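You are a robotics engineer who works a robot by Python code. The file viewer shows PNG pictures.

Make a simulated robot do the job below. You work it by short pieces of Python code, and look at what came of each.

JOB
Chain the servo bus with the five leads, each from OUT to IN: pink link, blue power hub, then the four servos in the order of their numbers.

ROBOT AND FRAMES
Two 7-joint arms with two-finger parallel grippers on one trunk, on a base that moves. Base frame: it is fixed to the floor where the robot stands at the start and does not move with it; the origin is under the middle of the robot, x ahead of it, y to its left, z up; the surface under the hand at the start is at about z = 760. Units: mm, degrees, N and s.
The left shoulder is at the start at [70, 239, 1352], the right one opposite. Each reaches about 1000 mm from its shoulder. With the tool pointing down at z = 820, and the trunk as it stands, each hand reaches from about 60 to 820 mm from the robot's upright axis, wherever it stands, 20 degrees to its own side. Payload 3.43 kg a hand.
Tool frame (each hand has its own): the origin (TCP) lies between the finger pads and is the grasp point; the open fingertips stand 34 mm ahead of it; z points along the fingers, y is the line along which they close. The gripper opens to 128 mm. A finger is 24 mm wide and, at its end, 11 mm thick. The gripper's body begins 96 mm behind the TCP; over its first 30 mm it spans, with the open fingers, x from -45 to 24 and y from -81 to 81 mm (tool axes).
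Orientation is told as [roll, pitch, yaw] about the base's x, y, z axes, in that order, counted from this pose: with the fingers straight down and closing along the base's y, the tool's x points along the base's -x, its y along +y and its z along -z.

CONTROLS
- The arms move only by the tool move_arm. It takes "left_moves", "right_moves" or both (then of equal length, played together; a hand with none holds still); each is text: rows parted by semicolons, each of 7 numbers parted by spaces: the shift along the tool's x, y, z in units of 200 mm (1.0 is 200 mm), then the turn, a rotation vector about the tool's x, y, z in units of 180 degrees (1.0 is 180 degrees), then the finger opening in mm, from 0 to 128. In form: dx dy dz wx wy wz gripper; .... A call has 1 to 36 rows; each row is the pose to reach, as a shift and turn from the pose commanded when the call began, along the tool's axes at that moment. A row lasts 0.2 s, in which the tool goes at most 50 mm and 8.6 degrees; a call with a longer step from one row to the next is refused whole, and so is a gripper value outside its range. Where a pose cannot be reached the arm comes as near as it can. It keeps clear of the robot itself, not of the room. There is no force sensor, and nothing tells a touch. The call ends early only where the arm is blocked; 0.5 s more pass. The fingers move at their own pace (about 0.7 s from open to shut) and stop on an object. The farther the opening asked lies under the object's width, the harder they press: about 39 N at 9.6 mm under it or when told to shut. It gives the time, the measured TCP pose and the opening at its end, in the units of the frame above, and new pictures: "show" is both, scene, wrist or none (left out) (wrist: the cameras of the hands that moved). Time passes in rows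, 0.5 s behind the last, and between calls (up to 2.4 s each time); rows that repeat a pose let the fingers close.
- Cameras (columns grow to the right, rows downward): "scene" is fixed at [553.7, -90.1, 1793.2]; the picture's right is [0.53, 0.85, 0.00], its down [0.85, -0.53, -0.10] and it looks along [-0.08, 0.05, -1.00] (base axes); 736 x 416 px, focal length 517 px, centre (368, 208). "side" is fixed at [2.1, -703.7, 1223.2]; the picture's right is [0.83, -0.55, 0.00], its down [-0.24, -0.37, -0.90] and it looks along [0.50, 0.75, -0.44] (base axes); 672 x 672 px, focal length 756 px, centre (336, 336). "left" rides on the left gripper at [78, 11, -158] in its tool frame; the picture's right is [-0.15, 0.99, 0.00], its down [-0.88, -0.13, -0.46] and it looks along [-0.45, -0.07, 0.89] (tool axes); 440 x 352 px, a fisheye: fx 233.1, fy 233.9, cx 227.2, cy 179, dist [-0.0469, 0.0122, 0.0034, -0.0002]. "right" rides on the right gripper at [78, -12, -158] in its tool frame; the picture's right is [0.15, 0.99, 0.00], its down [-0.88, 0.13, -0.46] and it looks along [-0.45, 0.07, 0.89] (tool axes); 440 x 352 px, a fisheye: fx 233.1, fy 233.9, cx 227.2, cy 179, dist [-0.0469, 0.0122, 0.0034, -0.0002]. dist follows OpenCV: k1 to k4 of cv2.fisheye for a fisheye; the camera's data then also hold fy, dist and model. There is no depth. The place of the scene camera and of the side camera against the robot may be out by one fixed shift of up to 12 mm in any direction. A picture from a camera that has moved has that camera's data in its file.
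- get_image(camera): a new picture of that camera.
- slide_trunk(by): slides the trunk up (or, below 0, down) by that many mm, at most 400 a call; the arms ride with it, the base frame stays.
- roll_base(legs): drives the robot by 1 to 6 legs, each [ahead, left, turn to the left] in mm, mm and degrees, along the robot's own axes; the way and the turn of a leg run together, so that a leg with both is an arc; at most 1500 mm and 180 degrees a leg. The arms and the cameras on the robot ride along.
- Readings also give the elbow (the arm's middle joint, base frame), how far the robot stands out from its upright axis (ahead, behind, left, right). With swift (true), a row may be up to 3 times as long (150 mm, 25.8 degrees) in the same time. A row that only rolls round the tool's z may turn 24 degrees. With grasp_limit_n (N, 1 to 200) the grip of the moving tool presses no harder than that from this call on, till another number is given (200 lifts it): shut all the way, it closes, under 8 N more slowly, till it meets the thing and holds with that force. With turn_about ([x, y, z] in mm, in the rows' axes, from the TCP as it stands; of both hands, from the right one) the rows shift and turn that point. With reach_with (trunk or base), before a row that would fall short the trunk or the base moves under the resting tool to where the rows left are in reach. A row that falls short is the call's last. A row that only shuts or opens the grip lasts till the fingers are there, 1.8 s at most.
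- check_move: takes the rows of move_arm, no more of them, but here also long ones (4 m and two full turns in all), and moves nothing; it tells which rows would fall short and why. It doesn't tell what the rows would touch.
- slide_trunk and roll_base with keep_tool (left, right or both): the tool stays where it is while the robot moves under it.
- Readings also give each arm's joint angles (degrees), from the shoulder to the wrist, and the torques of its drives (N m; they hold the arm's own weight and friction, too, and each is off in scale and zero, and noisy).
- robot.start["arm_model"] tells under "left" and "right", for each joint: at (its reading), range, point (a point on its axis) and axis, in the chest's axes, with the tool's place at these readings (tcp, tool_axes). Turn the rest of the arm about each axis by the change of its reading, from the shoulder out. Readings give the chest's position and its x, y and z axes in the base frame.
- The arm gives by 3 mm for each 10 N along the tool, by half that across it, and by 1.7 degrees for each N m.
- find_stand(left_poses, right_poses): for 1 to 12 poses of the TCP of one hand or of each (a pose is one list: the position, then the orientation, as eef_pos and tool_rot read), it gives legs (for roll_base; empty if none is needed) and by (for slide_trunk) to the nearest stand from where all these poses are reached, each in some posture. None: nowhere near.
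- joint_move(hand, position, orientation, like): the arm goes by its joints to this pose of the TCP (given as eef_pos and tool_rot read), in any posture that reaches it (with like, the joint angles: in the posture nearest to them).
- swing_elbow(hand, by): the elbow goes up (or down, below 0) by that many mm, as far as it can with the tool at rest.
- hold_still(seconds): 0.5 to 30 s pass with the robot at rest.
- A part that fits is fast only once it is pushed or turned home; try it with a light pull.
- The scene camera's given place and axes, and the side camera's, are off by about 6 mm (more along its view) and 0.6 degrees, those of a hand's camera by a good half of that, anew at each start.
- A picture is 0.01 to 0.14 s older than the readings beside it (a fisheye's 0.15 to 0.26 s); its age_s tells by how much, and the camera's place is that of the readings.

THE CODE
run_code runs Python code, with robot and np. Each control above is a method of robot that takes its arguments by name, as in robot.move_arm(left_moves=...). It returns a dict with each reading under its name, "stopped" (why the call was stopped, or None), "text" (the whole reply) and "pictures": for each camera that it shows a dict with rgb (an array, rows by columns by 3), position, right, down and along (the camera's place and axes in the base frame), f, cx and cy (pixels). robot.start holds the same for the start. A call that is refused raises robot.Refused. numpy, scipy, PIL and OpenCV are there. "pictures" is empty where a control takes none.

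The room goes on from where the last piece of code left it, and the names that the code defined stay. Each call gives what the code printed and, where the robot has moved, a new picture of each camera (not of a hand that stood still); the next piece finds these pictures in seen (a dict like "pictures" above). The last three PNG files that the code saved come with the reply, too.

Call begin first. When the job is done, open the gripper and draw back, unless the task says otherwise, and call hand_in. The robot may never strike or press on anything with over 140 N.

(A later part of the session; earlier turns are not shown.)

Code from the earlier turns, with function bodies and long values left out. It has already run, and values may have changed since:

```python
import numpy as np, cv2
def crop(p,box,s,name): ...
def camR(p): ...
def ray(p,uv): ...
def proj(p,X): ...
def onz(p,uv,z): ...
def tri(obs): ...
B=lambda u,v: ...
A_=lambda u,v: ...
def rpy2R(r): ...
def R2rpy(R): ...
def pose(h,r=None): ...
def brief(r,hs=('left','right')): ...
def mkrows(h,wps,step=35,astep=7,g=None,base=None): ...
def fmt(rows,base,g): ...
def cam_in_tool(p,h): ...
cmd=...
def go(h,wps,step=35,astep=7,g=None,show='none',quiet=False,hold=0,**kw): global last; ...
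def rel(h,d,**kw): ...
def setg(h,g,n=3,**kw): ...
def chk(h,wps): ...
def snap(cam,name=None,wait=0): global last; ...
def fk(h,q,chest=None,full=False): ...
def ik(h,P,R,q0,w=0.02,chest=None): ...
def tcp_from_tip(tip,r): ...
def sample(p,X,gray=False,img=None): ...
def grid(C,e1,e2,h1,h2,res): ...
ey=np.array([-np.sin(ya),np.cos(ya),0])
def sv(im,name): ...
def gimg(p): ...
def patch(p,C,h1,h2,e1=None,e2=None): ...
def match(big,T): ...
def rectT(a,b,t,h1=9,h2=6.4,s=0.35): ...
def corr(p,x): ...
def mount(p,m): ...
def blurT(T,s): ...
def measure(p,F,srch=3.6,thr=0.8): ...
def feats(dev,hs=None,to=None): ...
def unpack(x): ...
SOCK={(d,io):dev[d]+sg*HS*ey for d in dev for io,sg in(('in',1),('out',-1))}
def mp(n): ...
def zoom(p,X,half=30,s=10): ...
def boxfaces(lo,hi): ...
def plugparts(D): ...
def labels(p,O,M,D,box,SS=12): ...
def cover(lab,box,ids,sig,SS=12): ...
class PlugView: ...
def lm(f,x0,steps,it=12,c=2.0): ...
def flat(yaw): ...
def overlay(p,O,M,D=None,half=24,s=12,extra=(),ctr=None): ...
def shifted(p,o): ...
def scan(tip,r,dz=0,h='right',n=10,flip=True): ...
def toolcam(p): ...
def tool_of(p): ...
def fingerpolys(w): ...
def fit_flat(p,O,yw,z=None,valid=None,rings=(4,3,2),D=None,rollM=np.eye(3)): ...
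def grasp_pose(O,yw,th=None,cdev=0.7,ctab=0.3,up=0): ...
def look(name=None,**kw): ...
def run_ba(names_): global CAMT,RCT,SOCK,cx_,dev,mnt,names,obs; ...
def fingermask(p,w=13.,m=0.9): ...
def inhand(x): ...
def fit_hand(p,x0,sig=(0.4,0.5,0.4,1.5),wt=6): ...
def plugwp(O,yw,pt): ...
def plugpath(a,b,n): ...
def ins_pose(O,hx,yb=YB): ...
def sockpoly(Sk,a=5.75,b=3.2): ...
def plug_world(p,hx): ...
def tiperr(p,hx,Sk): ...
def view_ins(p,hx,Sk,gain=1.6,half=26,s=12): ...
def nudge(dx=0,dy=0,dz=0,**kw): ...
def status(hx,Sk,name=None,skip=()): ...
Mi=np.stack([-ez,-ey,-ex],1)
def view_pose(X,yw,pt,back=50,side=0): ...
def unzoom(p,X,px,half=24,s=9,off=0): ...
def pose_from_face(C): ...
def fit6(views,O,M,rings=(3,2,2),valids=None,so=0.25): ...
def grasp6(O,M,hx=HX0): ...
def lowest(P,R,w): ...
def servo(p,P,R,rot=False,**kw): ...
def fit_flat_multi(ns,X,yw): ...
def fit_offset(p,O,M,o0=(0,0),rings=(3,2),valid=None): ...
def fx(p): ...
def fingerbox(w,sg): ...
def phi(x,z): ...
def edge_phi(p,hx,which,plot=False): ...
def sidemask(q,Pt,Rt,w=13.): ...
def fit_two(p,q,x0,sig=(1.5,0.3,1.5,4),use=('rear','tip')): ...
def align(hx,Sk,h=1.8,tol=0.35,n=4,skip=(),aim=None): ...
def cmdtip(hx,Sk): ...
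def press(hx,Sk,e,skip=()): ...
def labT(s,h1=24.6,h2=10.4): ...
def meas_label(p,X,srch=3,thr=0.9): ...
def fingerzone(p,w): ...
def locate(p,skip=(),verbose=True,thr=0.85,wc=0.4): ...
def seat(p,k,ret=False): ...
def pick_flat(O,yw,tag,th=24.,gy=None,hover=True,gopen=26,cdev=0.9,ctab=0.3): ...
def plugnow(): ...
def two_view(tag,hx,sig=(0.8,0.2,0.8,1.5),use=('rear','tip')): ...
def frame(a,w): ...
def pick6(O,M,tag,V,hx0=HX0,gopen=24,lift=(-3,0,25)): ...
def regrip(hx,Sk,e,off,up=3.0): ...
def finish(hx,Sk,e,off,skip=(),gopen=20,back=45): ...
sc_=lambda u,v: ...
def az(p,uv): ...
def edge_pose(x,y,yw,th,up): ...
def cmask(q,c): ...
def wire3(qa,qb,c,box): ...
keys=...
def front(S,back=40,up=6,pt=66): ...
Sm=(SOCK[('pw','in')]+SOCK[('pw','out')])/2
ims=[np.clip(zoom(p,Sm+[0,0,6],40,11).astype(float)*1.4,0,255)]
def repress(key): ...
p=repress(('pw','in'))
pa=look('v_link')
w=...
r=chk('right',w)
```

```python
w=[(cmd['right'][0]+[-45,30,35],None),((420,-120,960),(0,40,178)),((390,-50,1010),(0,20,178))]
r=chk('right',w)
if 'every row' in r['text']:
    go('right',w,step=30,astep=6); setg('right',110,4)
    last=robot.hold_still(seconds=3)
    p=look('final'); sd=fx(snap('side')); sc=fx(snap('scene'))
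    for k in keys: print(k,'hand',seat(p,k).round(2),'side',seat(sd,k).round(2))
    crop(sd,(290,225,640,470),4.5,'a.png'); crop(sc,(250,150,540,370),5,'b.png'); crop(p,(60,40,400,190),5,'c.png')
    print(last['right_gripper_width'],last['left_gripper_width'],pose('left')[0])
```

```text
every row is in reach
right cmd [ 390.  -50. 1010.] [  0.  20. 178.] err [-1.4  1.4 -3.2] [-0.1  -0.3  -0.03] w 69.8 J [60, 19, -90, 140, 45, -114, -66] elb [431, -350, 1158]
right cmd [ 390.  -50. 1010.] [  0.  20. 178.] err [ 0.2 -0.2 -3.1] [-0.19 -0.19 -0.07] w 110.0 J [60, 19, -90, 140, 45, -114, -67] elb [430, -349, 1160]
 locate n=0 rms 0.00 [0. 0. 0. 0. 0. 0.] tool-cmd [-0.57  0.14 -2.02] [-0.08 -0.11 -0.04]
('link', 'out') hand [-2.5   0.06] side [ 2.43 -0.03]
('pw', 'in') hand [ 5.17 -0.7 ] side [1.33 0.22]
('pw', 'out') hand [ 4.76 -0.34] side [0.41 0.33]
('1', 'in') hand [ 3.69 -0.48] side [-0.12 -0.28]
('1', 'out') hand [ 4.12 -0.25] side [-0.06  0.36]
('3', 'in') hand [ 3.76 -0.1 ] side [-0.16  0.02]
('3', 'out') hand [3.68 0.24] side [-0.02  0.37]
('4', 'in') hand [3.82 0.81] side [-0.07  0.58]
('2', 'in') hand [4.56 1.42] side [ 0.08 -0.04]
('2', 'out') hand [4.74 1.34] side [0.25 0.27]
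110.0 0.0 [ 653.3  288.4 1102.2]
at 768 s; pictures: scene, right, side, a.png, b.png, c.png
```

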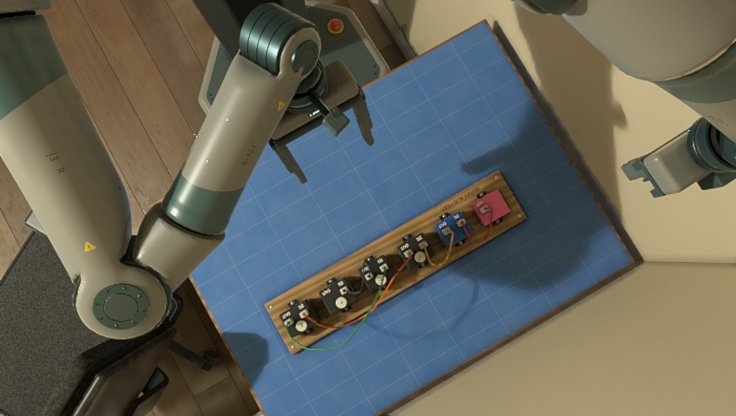

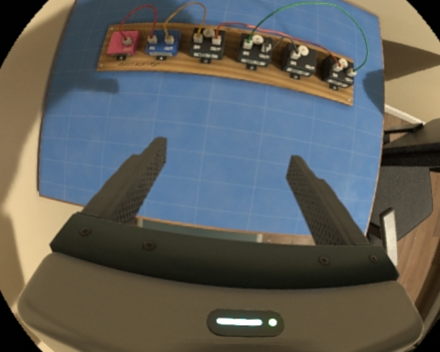

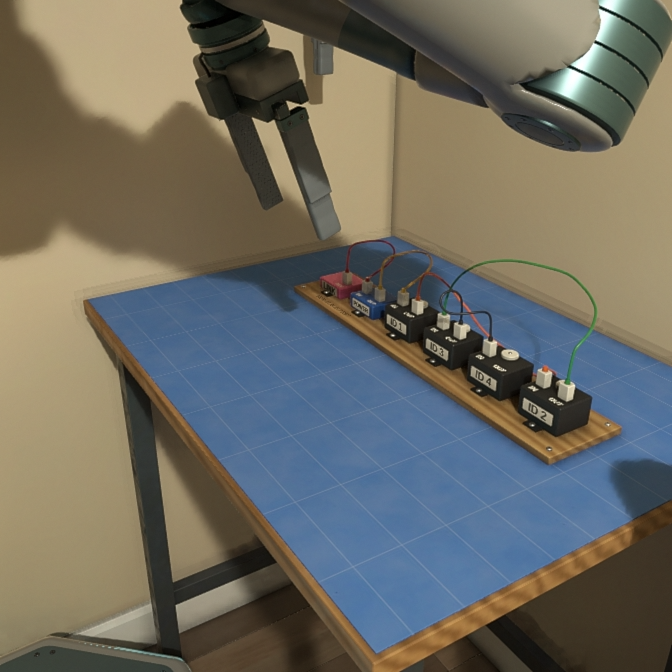

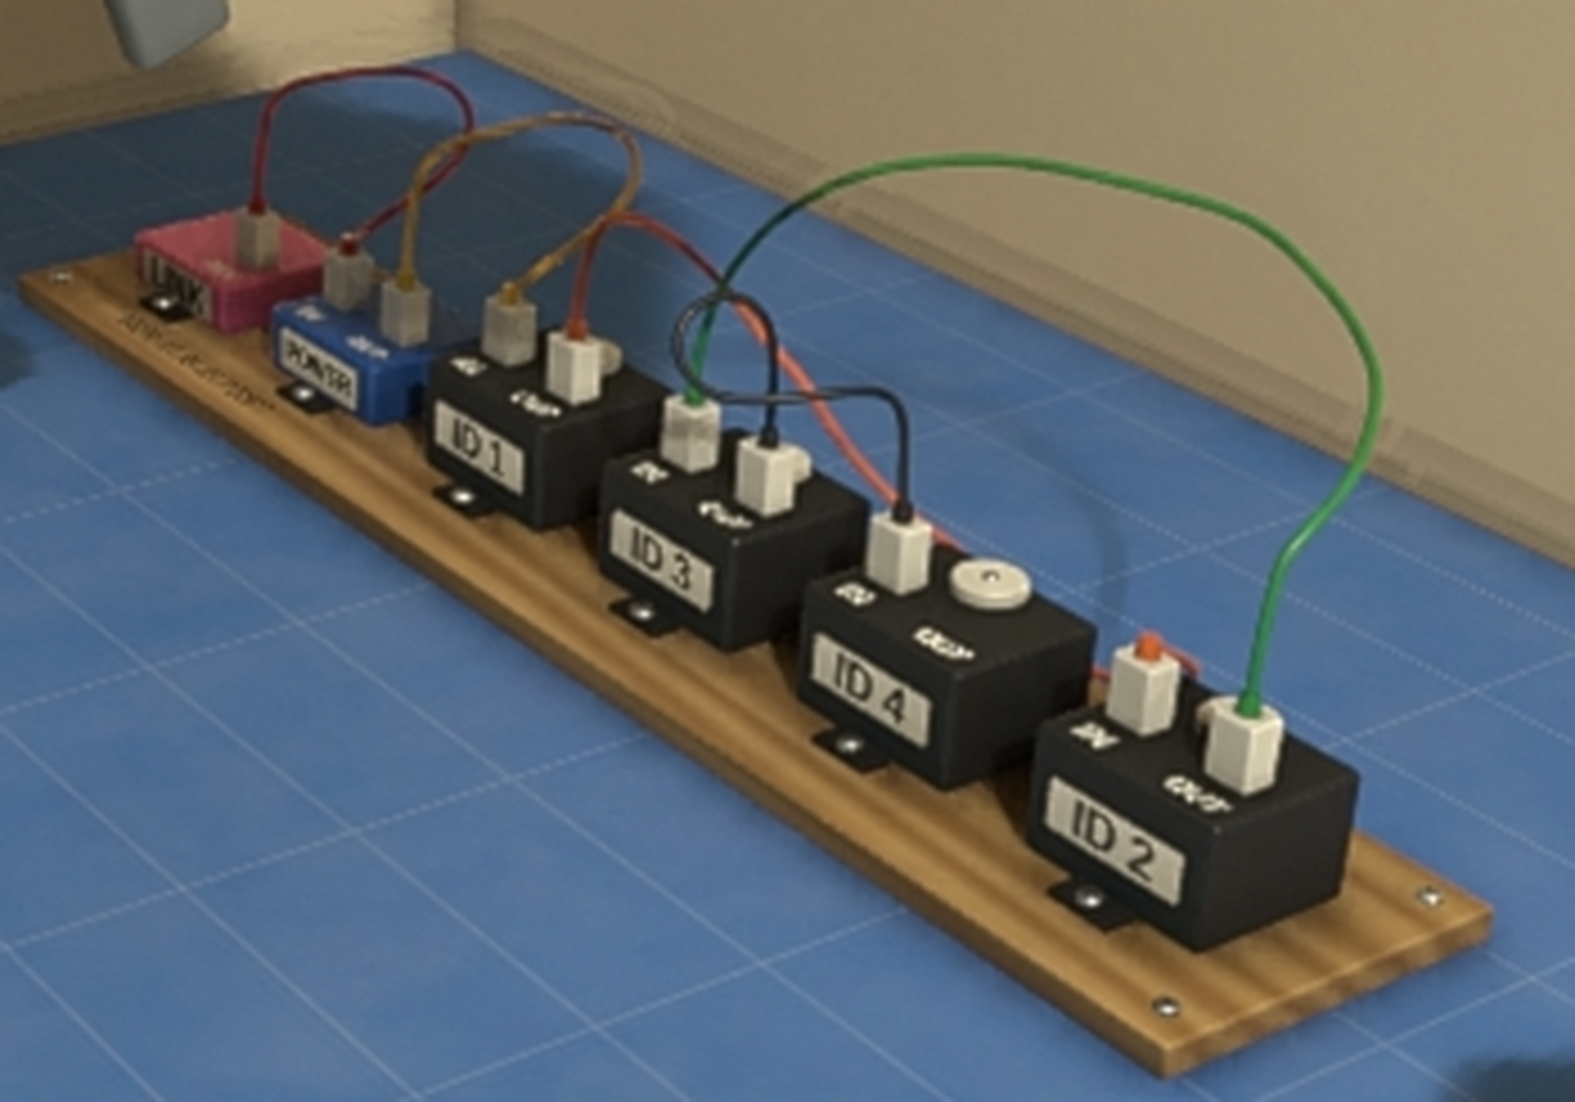

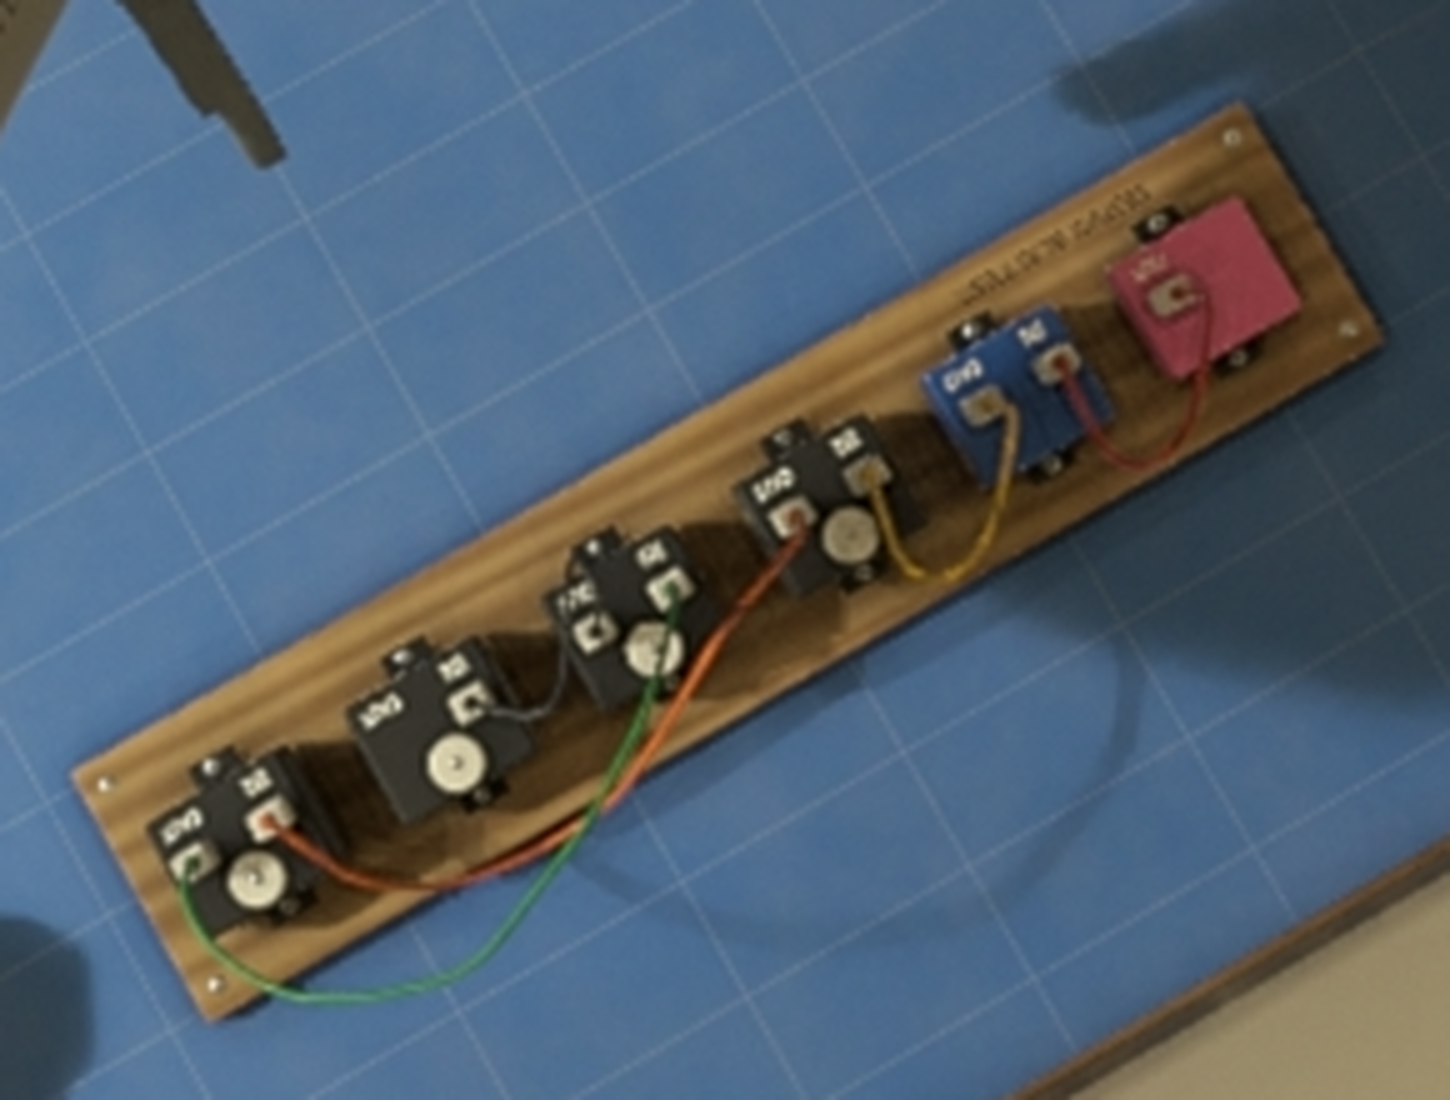

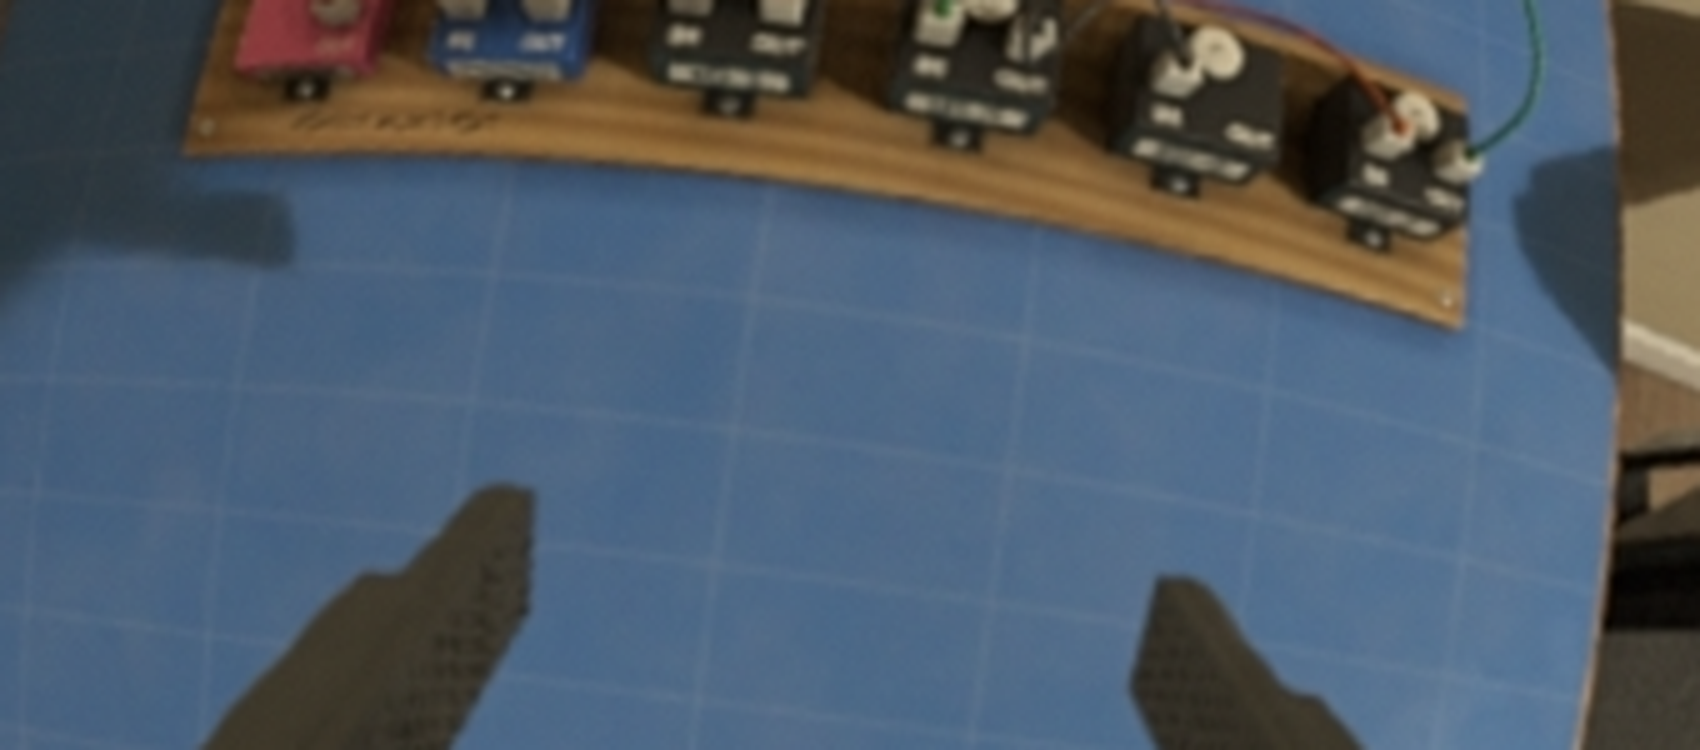

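```python
Sl=SOCK[('link','out')]
i0=np.clip(overlay(sd,Sl,Mi,half=18,s=20).astype(float)*1.8,0,255)
w=[((410,20,950),(0,40,178)),front(Sl+[0,-30,0],90,30),front(Sl,60,8)]
r=chk('right',w+[front(Sl,0,-7)])
if 'every row' in r['text']:
    go('right',w,step=30,astep=6,g=40)
    p=repress(('link','out'))
    sv(np.hstack([i0,np.clip(overlay(p,Sl,Mi,half=18,s=20).astype(float)*1.2,0,255)]),'a.png')
```

```text
every row is in reach
right cmd [515.88 153.14 847.26] [  0.   66.  177.9] err [-1.68  3.86 -0.86] [-0.24  0.01  0.15] w 40.0 J [51, -11, -120, 82, -7, -101, -61] elb [382, -130, 1087]
before [1.45 2.33] lateral 0.22068932547320258
tip [ 0.69  0.09 -8.08] cmdtip [ 0.9  -1.32 -5.34] n 2 drot [-0.12 -0.04 -0.02] tq [20.06, -8.35, 7.79, 2.13, -0.99, -0.68, 0.12] w 17.9
tip [ 1.07 -0.08 -7.12] cmdtip [ 0.77 -1.18 -4.58] n 2 drot [-0.13  0.01 -0.05] tq [19.58, -8.44, 7.41, 2.03, -0.96, -0.62, 0.13] w 17.9
tip [ 0.88  0.2  -6.93] cmdtip [ 0.77 -1.18 -4.58] n 2 drot [-0.14 -0.08  0.03] tq [17.89, -8.87, 7.09, 2.59, -0.59, -0.44, 0.13] w 11.9
tip [ 0.94  0.11 -6.95] cmdtip [ 0.77 -1.18 -6.18] n 2 drot [-0.12 -0.25  0.02] tq [16.66, -8.93, 6.68, 2.21, -0.16, -0.02, 0.15] w 11.9
tip [ 1.01  0.29 -6.9 ] cmdtip [ 0.77 -1.18 -7.78] n 3 drot [-0.18 -0.59 -0.12] tq [14.37, -7.95, 5.54, 2.05, 0.74, 0.69, 0.15] w 11.9
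tip [ 0.94  0.39 -6.8 ] cmdtip [ 0.77 -1.18 -9.38] n 4 drot [-0.14 -0.91 -0.14] tq [13.28, -6.42, 4.9, 1.73, 1.46, 1.14, 0.15] w 11.9
tip [ 0.91  0.43 -6.82] cmdtip [  0.77  -1.18 -10.98] n 4 drot [-0.07 -1.19 -0.04] tq [11.26, -5.07, 4.58, 1.64, 2.06, 1.19, 0.18] w 11.9
depth -6.824769132457959 load 6.5089100124264405
tip [ 0.78  0.3  -6.84] cmdtip [ 0.77 -1.18 -2.78] n 3 drot [-0.1   0.37  0.11] tq [23.76, -8.92, 8.75, 2.46, -2.07, -1.37, 0.1] w 11.9
pull moved it by -0.02
tip [ 0.8   0.42 -6.8 ] cmdtip [  0.77  -1.18 -11.98] n 4 drot [-0.1  -1.19 -0.08] tq [12.29, -5.48, 5.0, 1.2, 1.91, 1.4, 0.19] w 11.9
right cmd [530.84 151.36 839.85] [  0.   66.  177.9] err [ 0.86  0.74 -3.55] [-0.25 -0.09 -0.15] w 19.9 J [50, -10, -119, 80, -8, -98, -61] elb [379, -137, 1081]
 locate n=2 rms 0.04 [-0.72  0.91 -0.57  0.04  0.07  0.01] tool-cmd [-0.64  1.24 -2.44] [-0.09  0.06 -0.05]
after [ 0.49 -0.36]
at 791 s; pictures: scene, right, side, a.png
```

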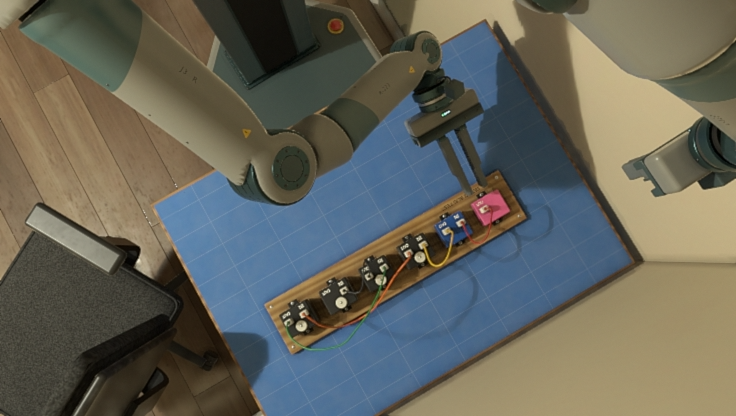

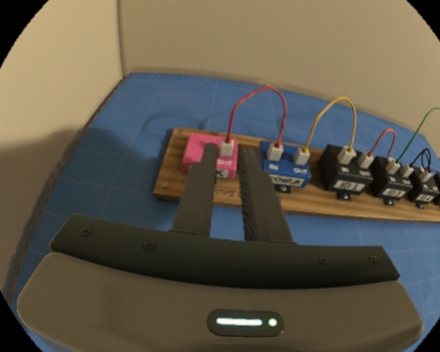

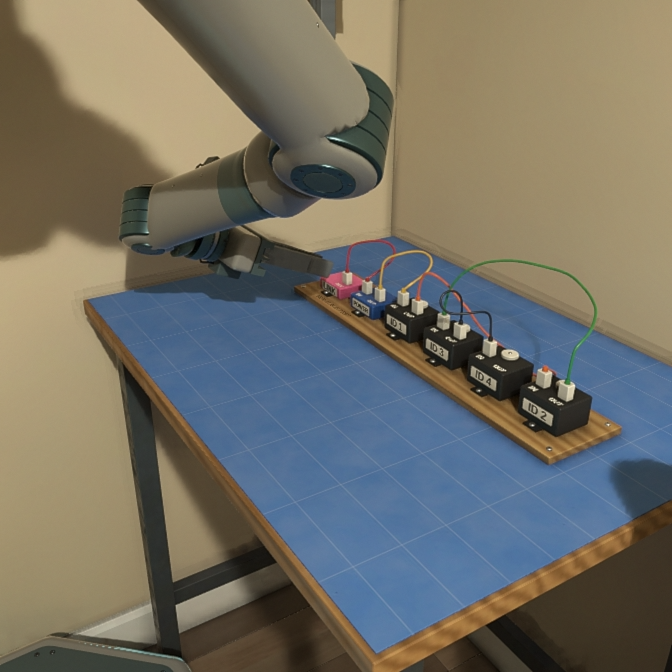

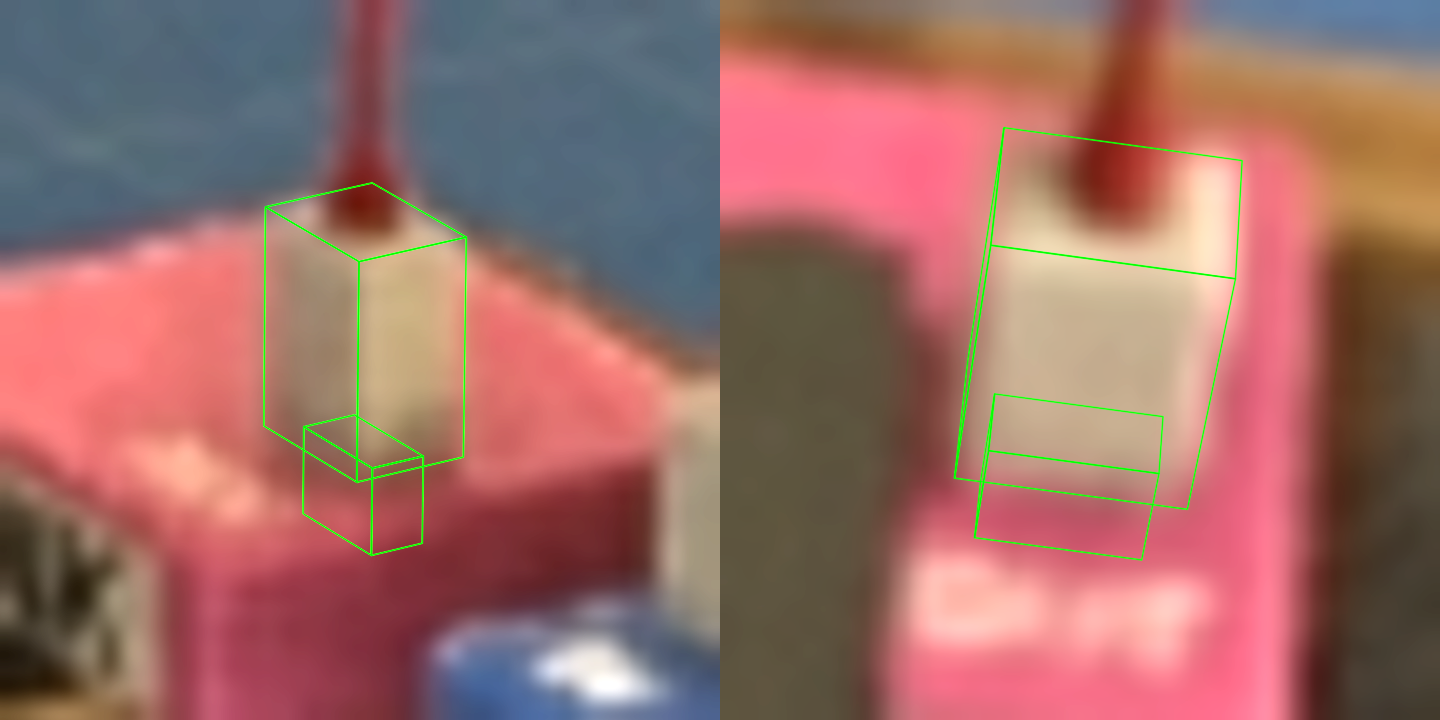

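```python
w=[(cmd['right'][0]+[-45,-15,30],None),((425,40,950),(0,40,178)),((400,-50,1000),(0,15,178))]
r=chk('right',w)
if 'every row' in r['text']:
    go('right',w,step=30,astep=6); setg('right',110,4)
    last=robot.hold_still(seconds=3)
    sd=fx(snap('side')); sc=fx(snap('scene'))
    for k in keys: print(k,'side',seat(sd,k).round(2))
    crop(sd,(290,225,640,470),4.5,'a.png')
    print(last['right_gripper_width'],pose('right')[0],pose('left')[0])
```

```text
every row is in reach
right cmd [ 400.  -50. 1000.] [  0.  15. 178.] err [-0.8 -0.5 -1.3] [-0.  -0.1  0.2] w 19.9 J [70, 21, -98, 137, 53, -100, -63] elb [454, -362, 1221]
right cmd [ 400.  -50. 1000.] [  0.  15. 178.] err [ 0.5  0.8 -2.2] [0.  0.1 0.2] w 109.6 J [70, 21, -98, 137, 53, -100, -64] elb [455, -361, 1225]
('link', 'out') side [0.5  0.57]
('pw', 'in') side [0.2  0.48]
('pw', 'out') side [0.29 0.36]
('1', 'in') side [-0.03 -0.23]
('1', 'out') side [-0.05  0.37]
('3', 'in') side [-0.15  0.01]
('3', 'out') side [-0.01  0.35]
('4', 'in') side [-0.07  0.58]
('2', 'in') side [ 0.08 -0.04]
('2', 'out') side [0.26 0.28]
109.6 [400.4 -49.2 997.8] [ 652.5  287.3 1099.8]
at 799 s; pictures: scene, right, side, a.png
```

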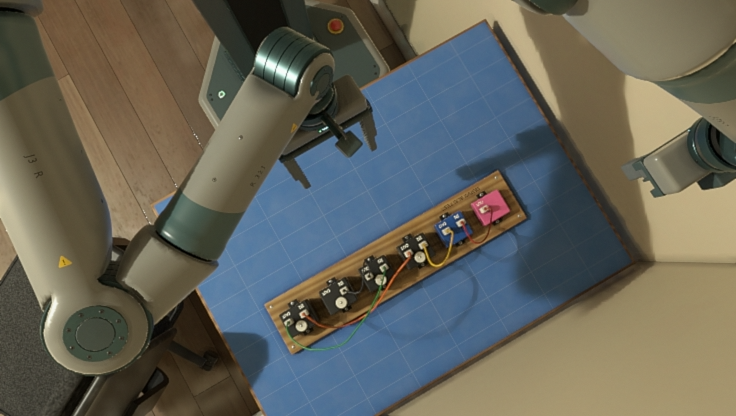

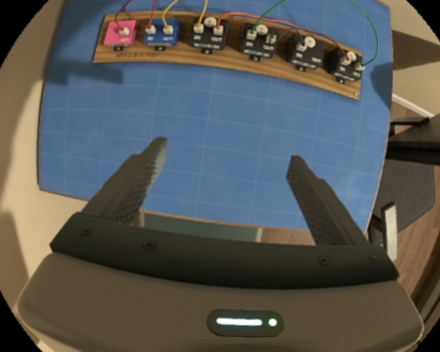

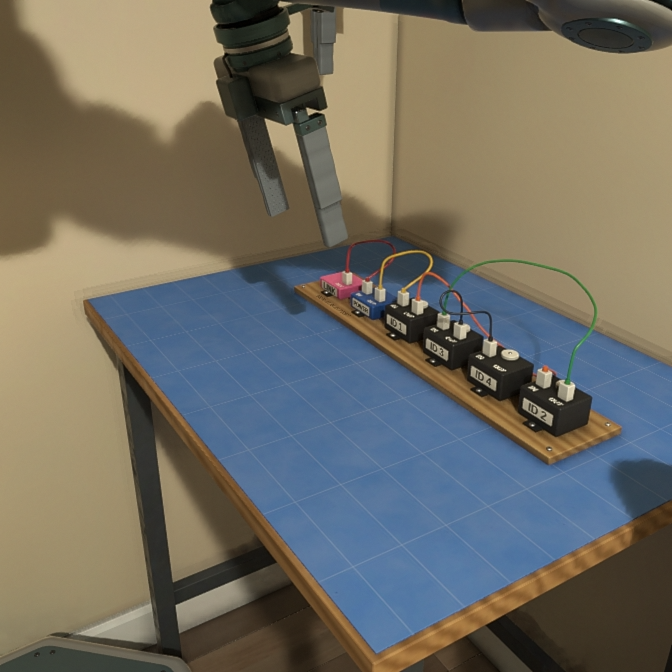

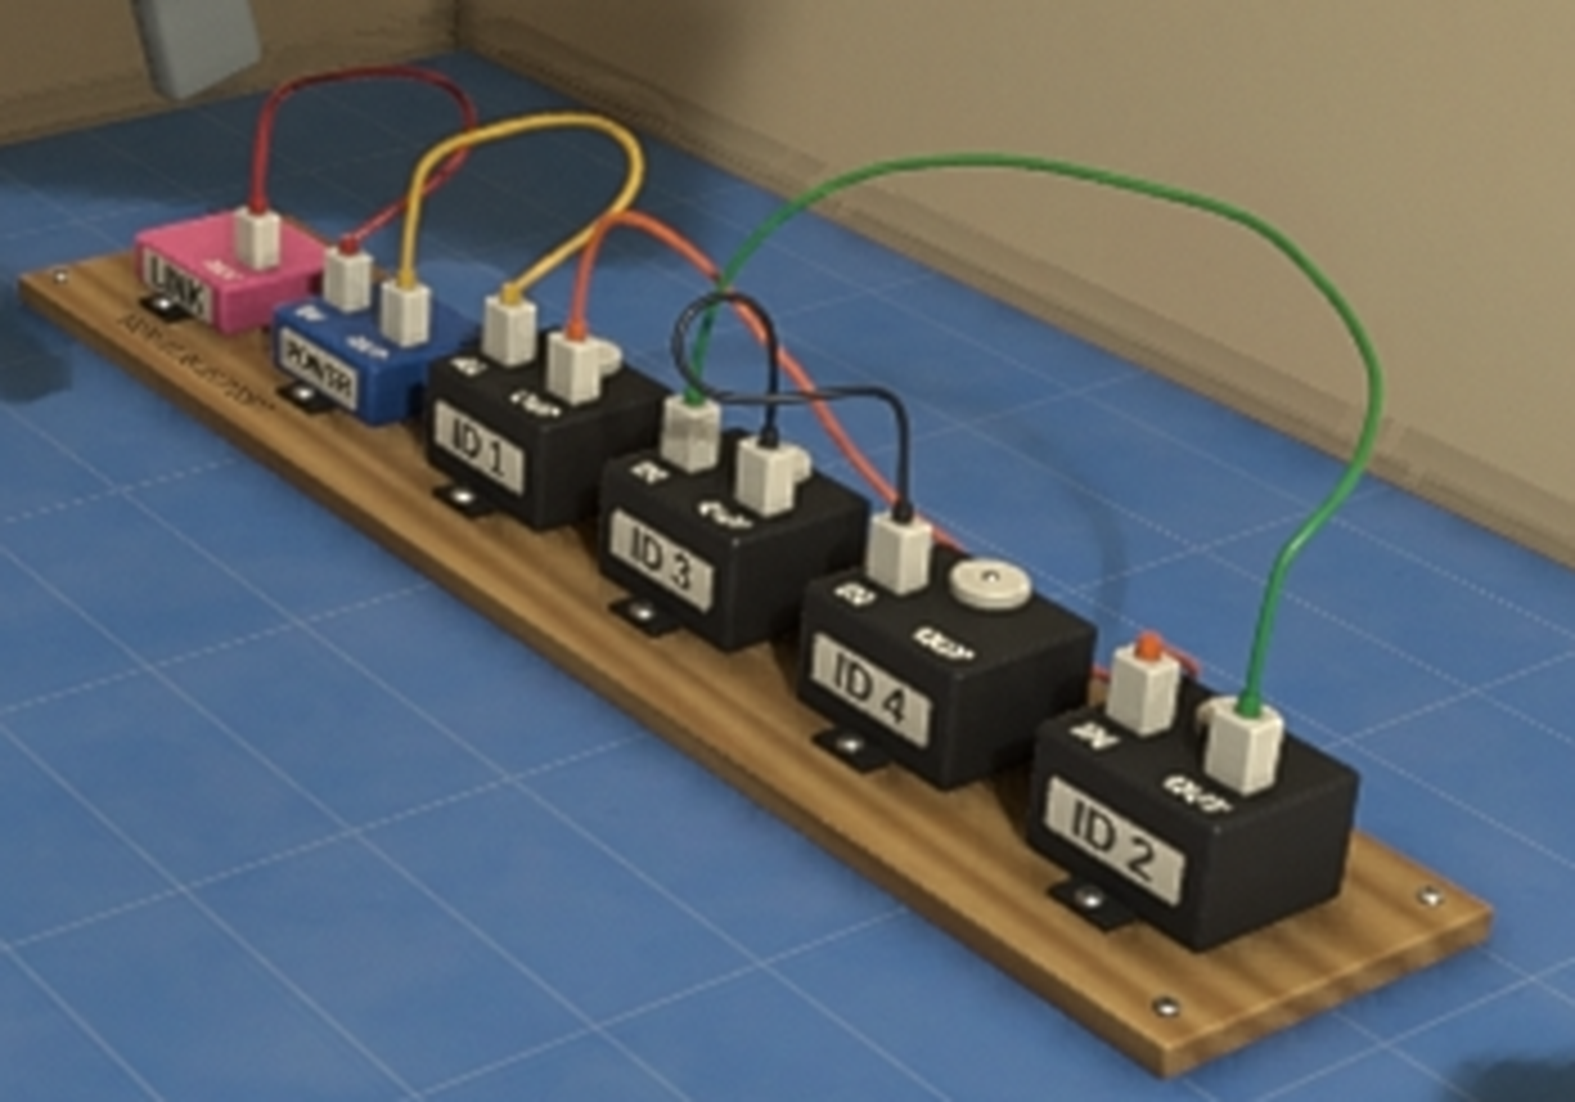

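Request:
hand_in()

```text
Handed in.
```

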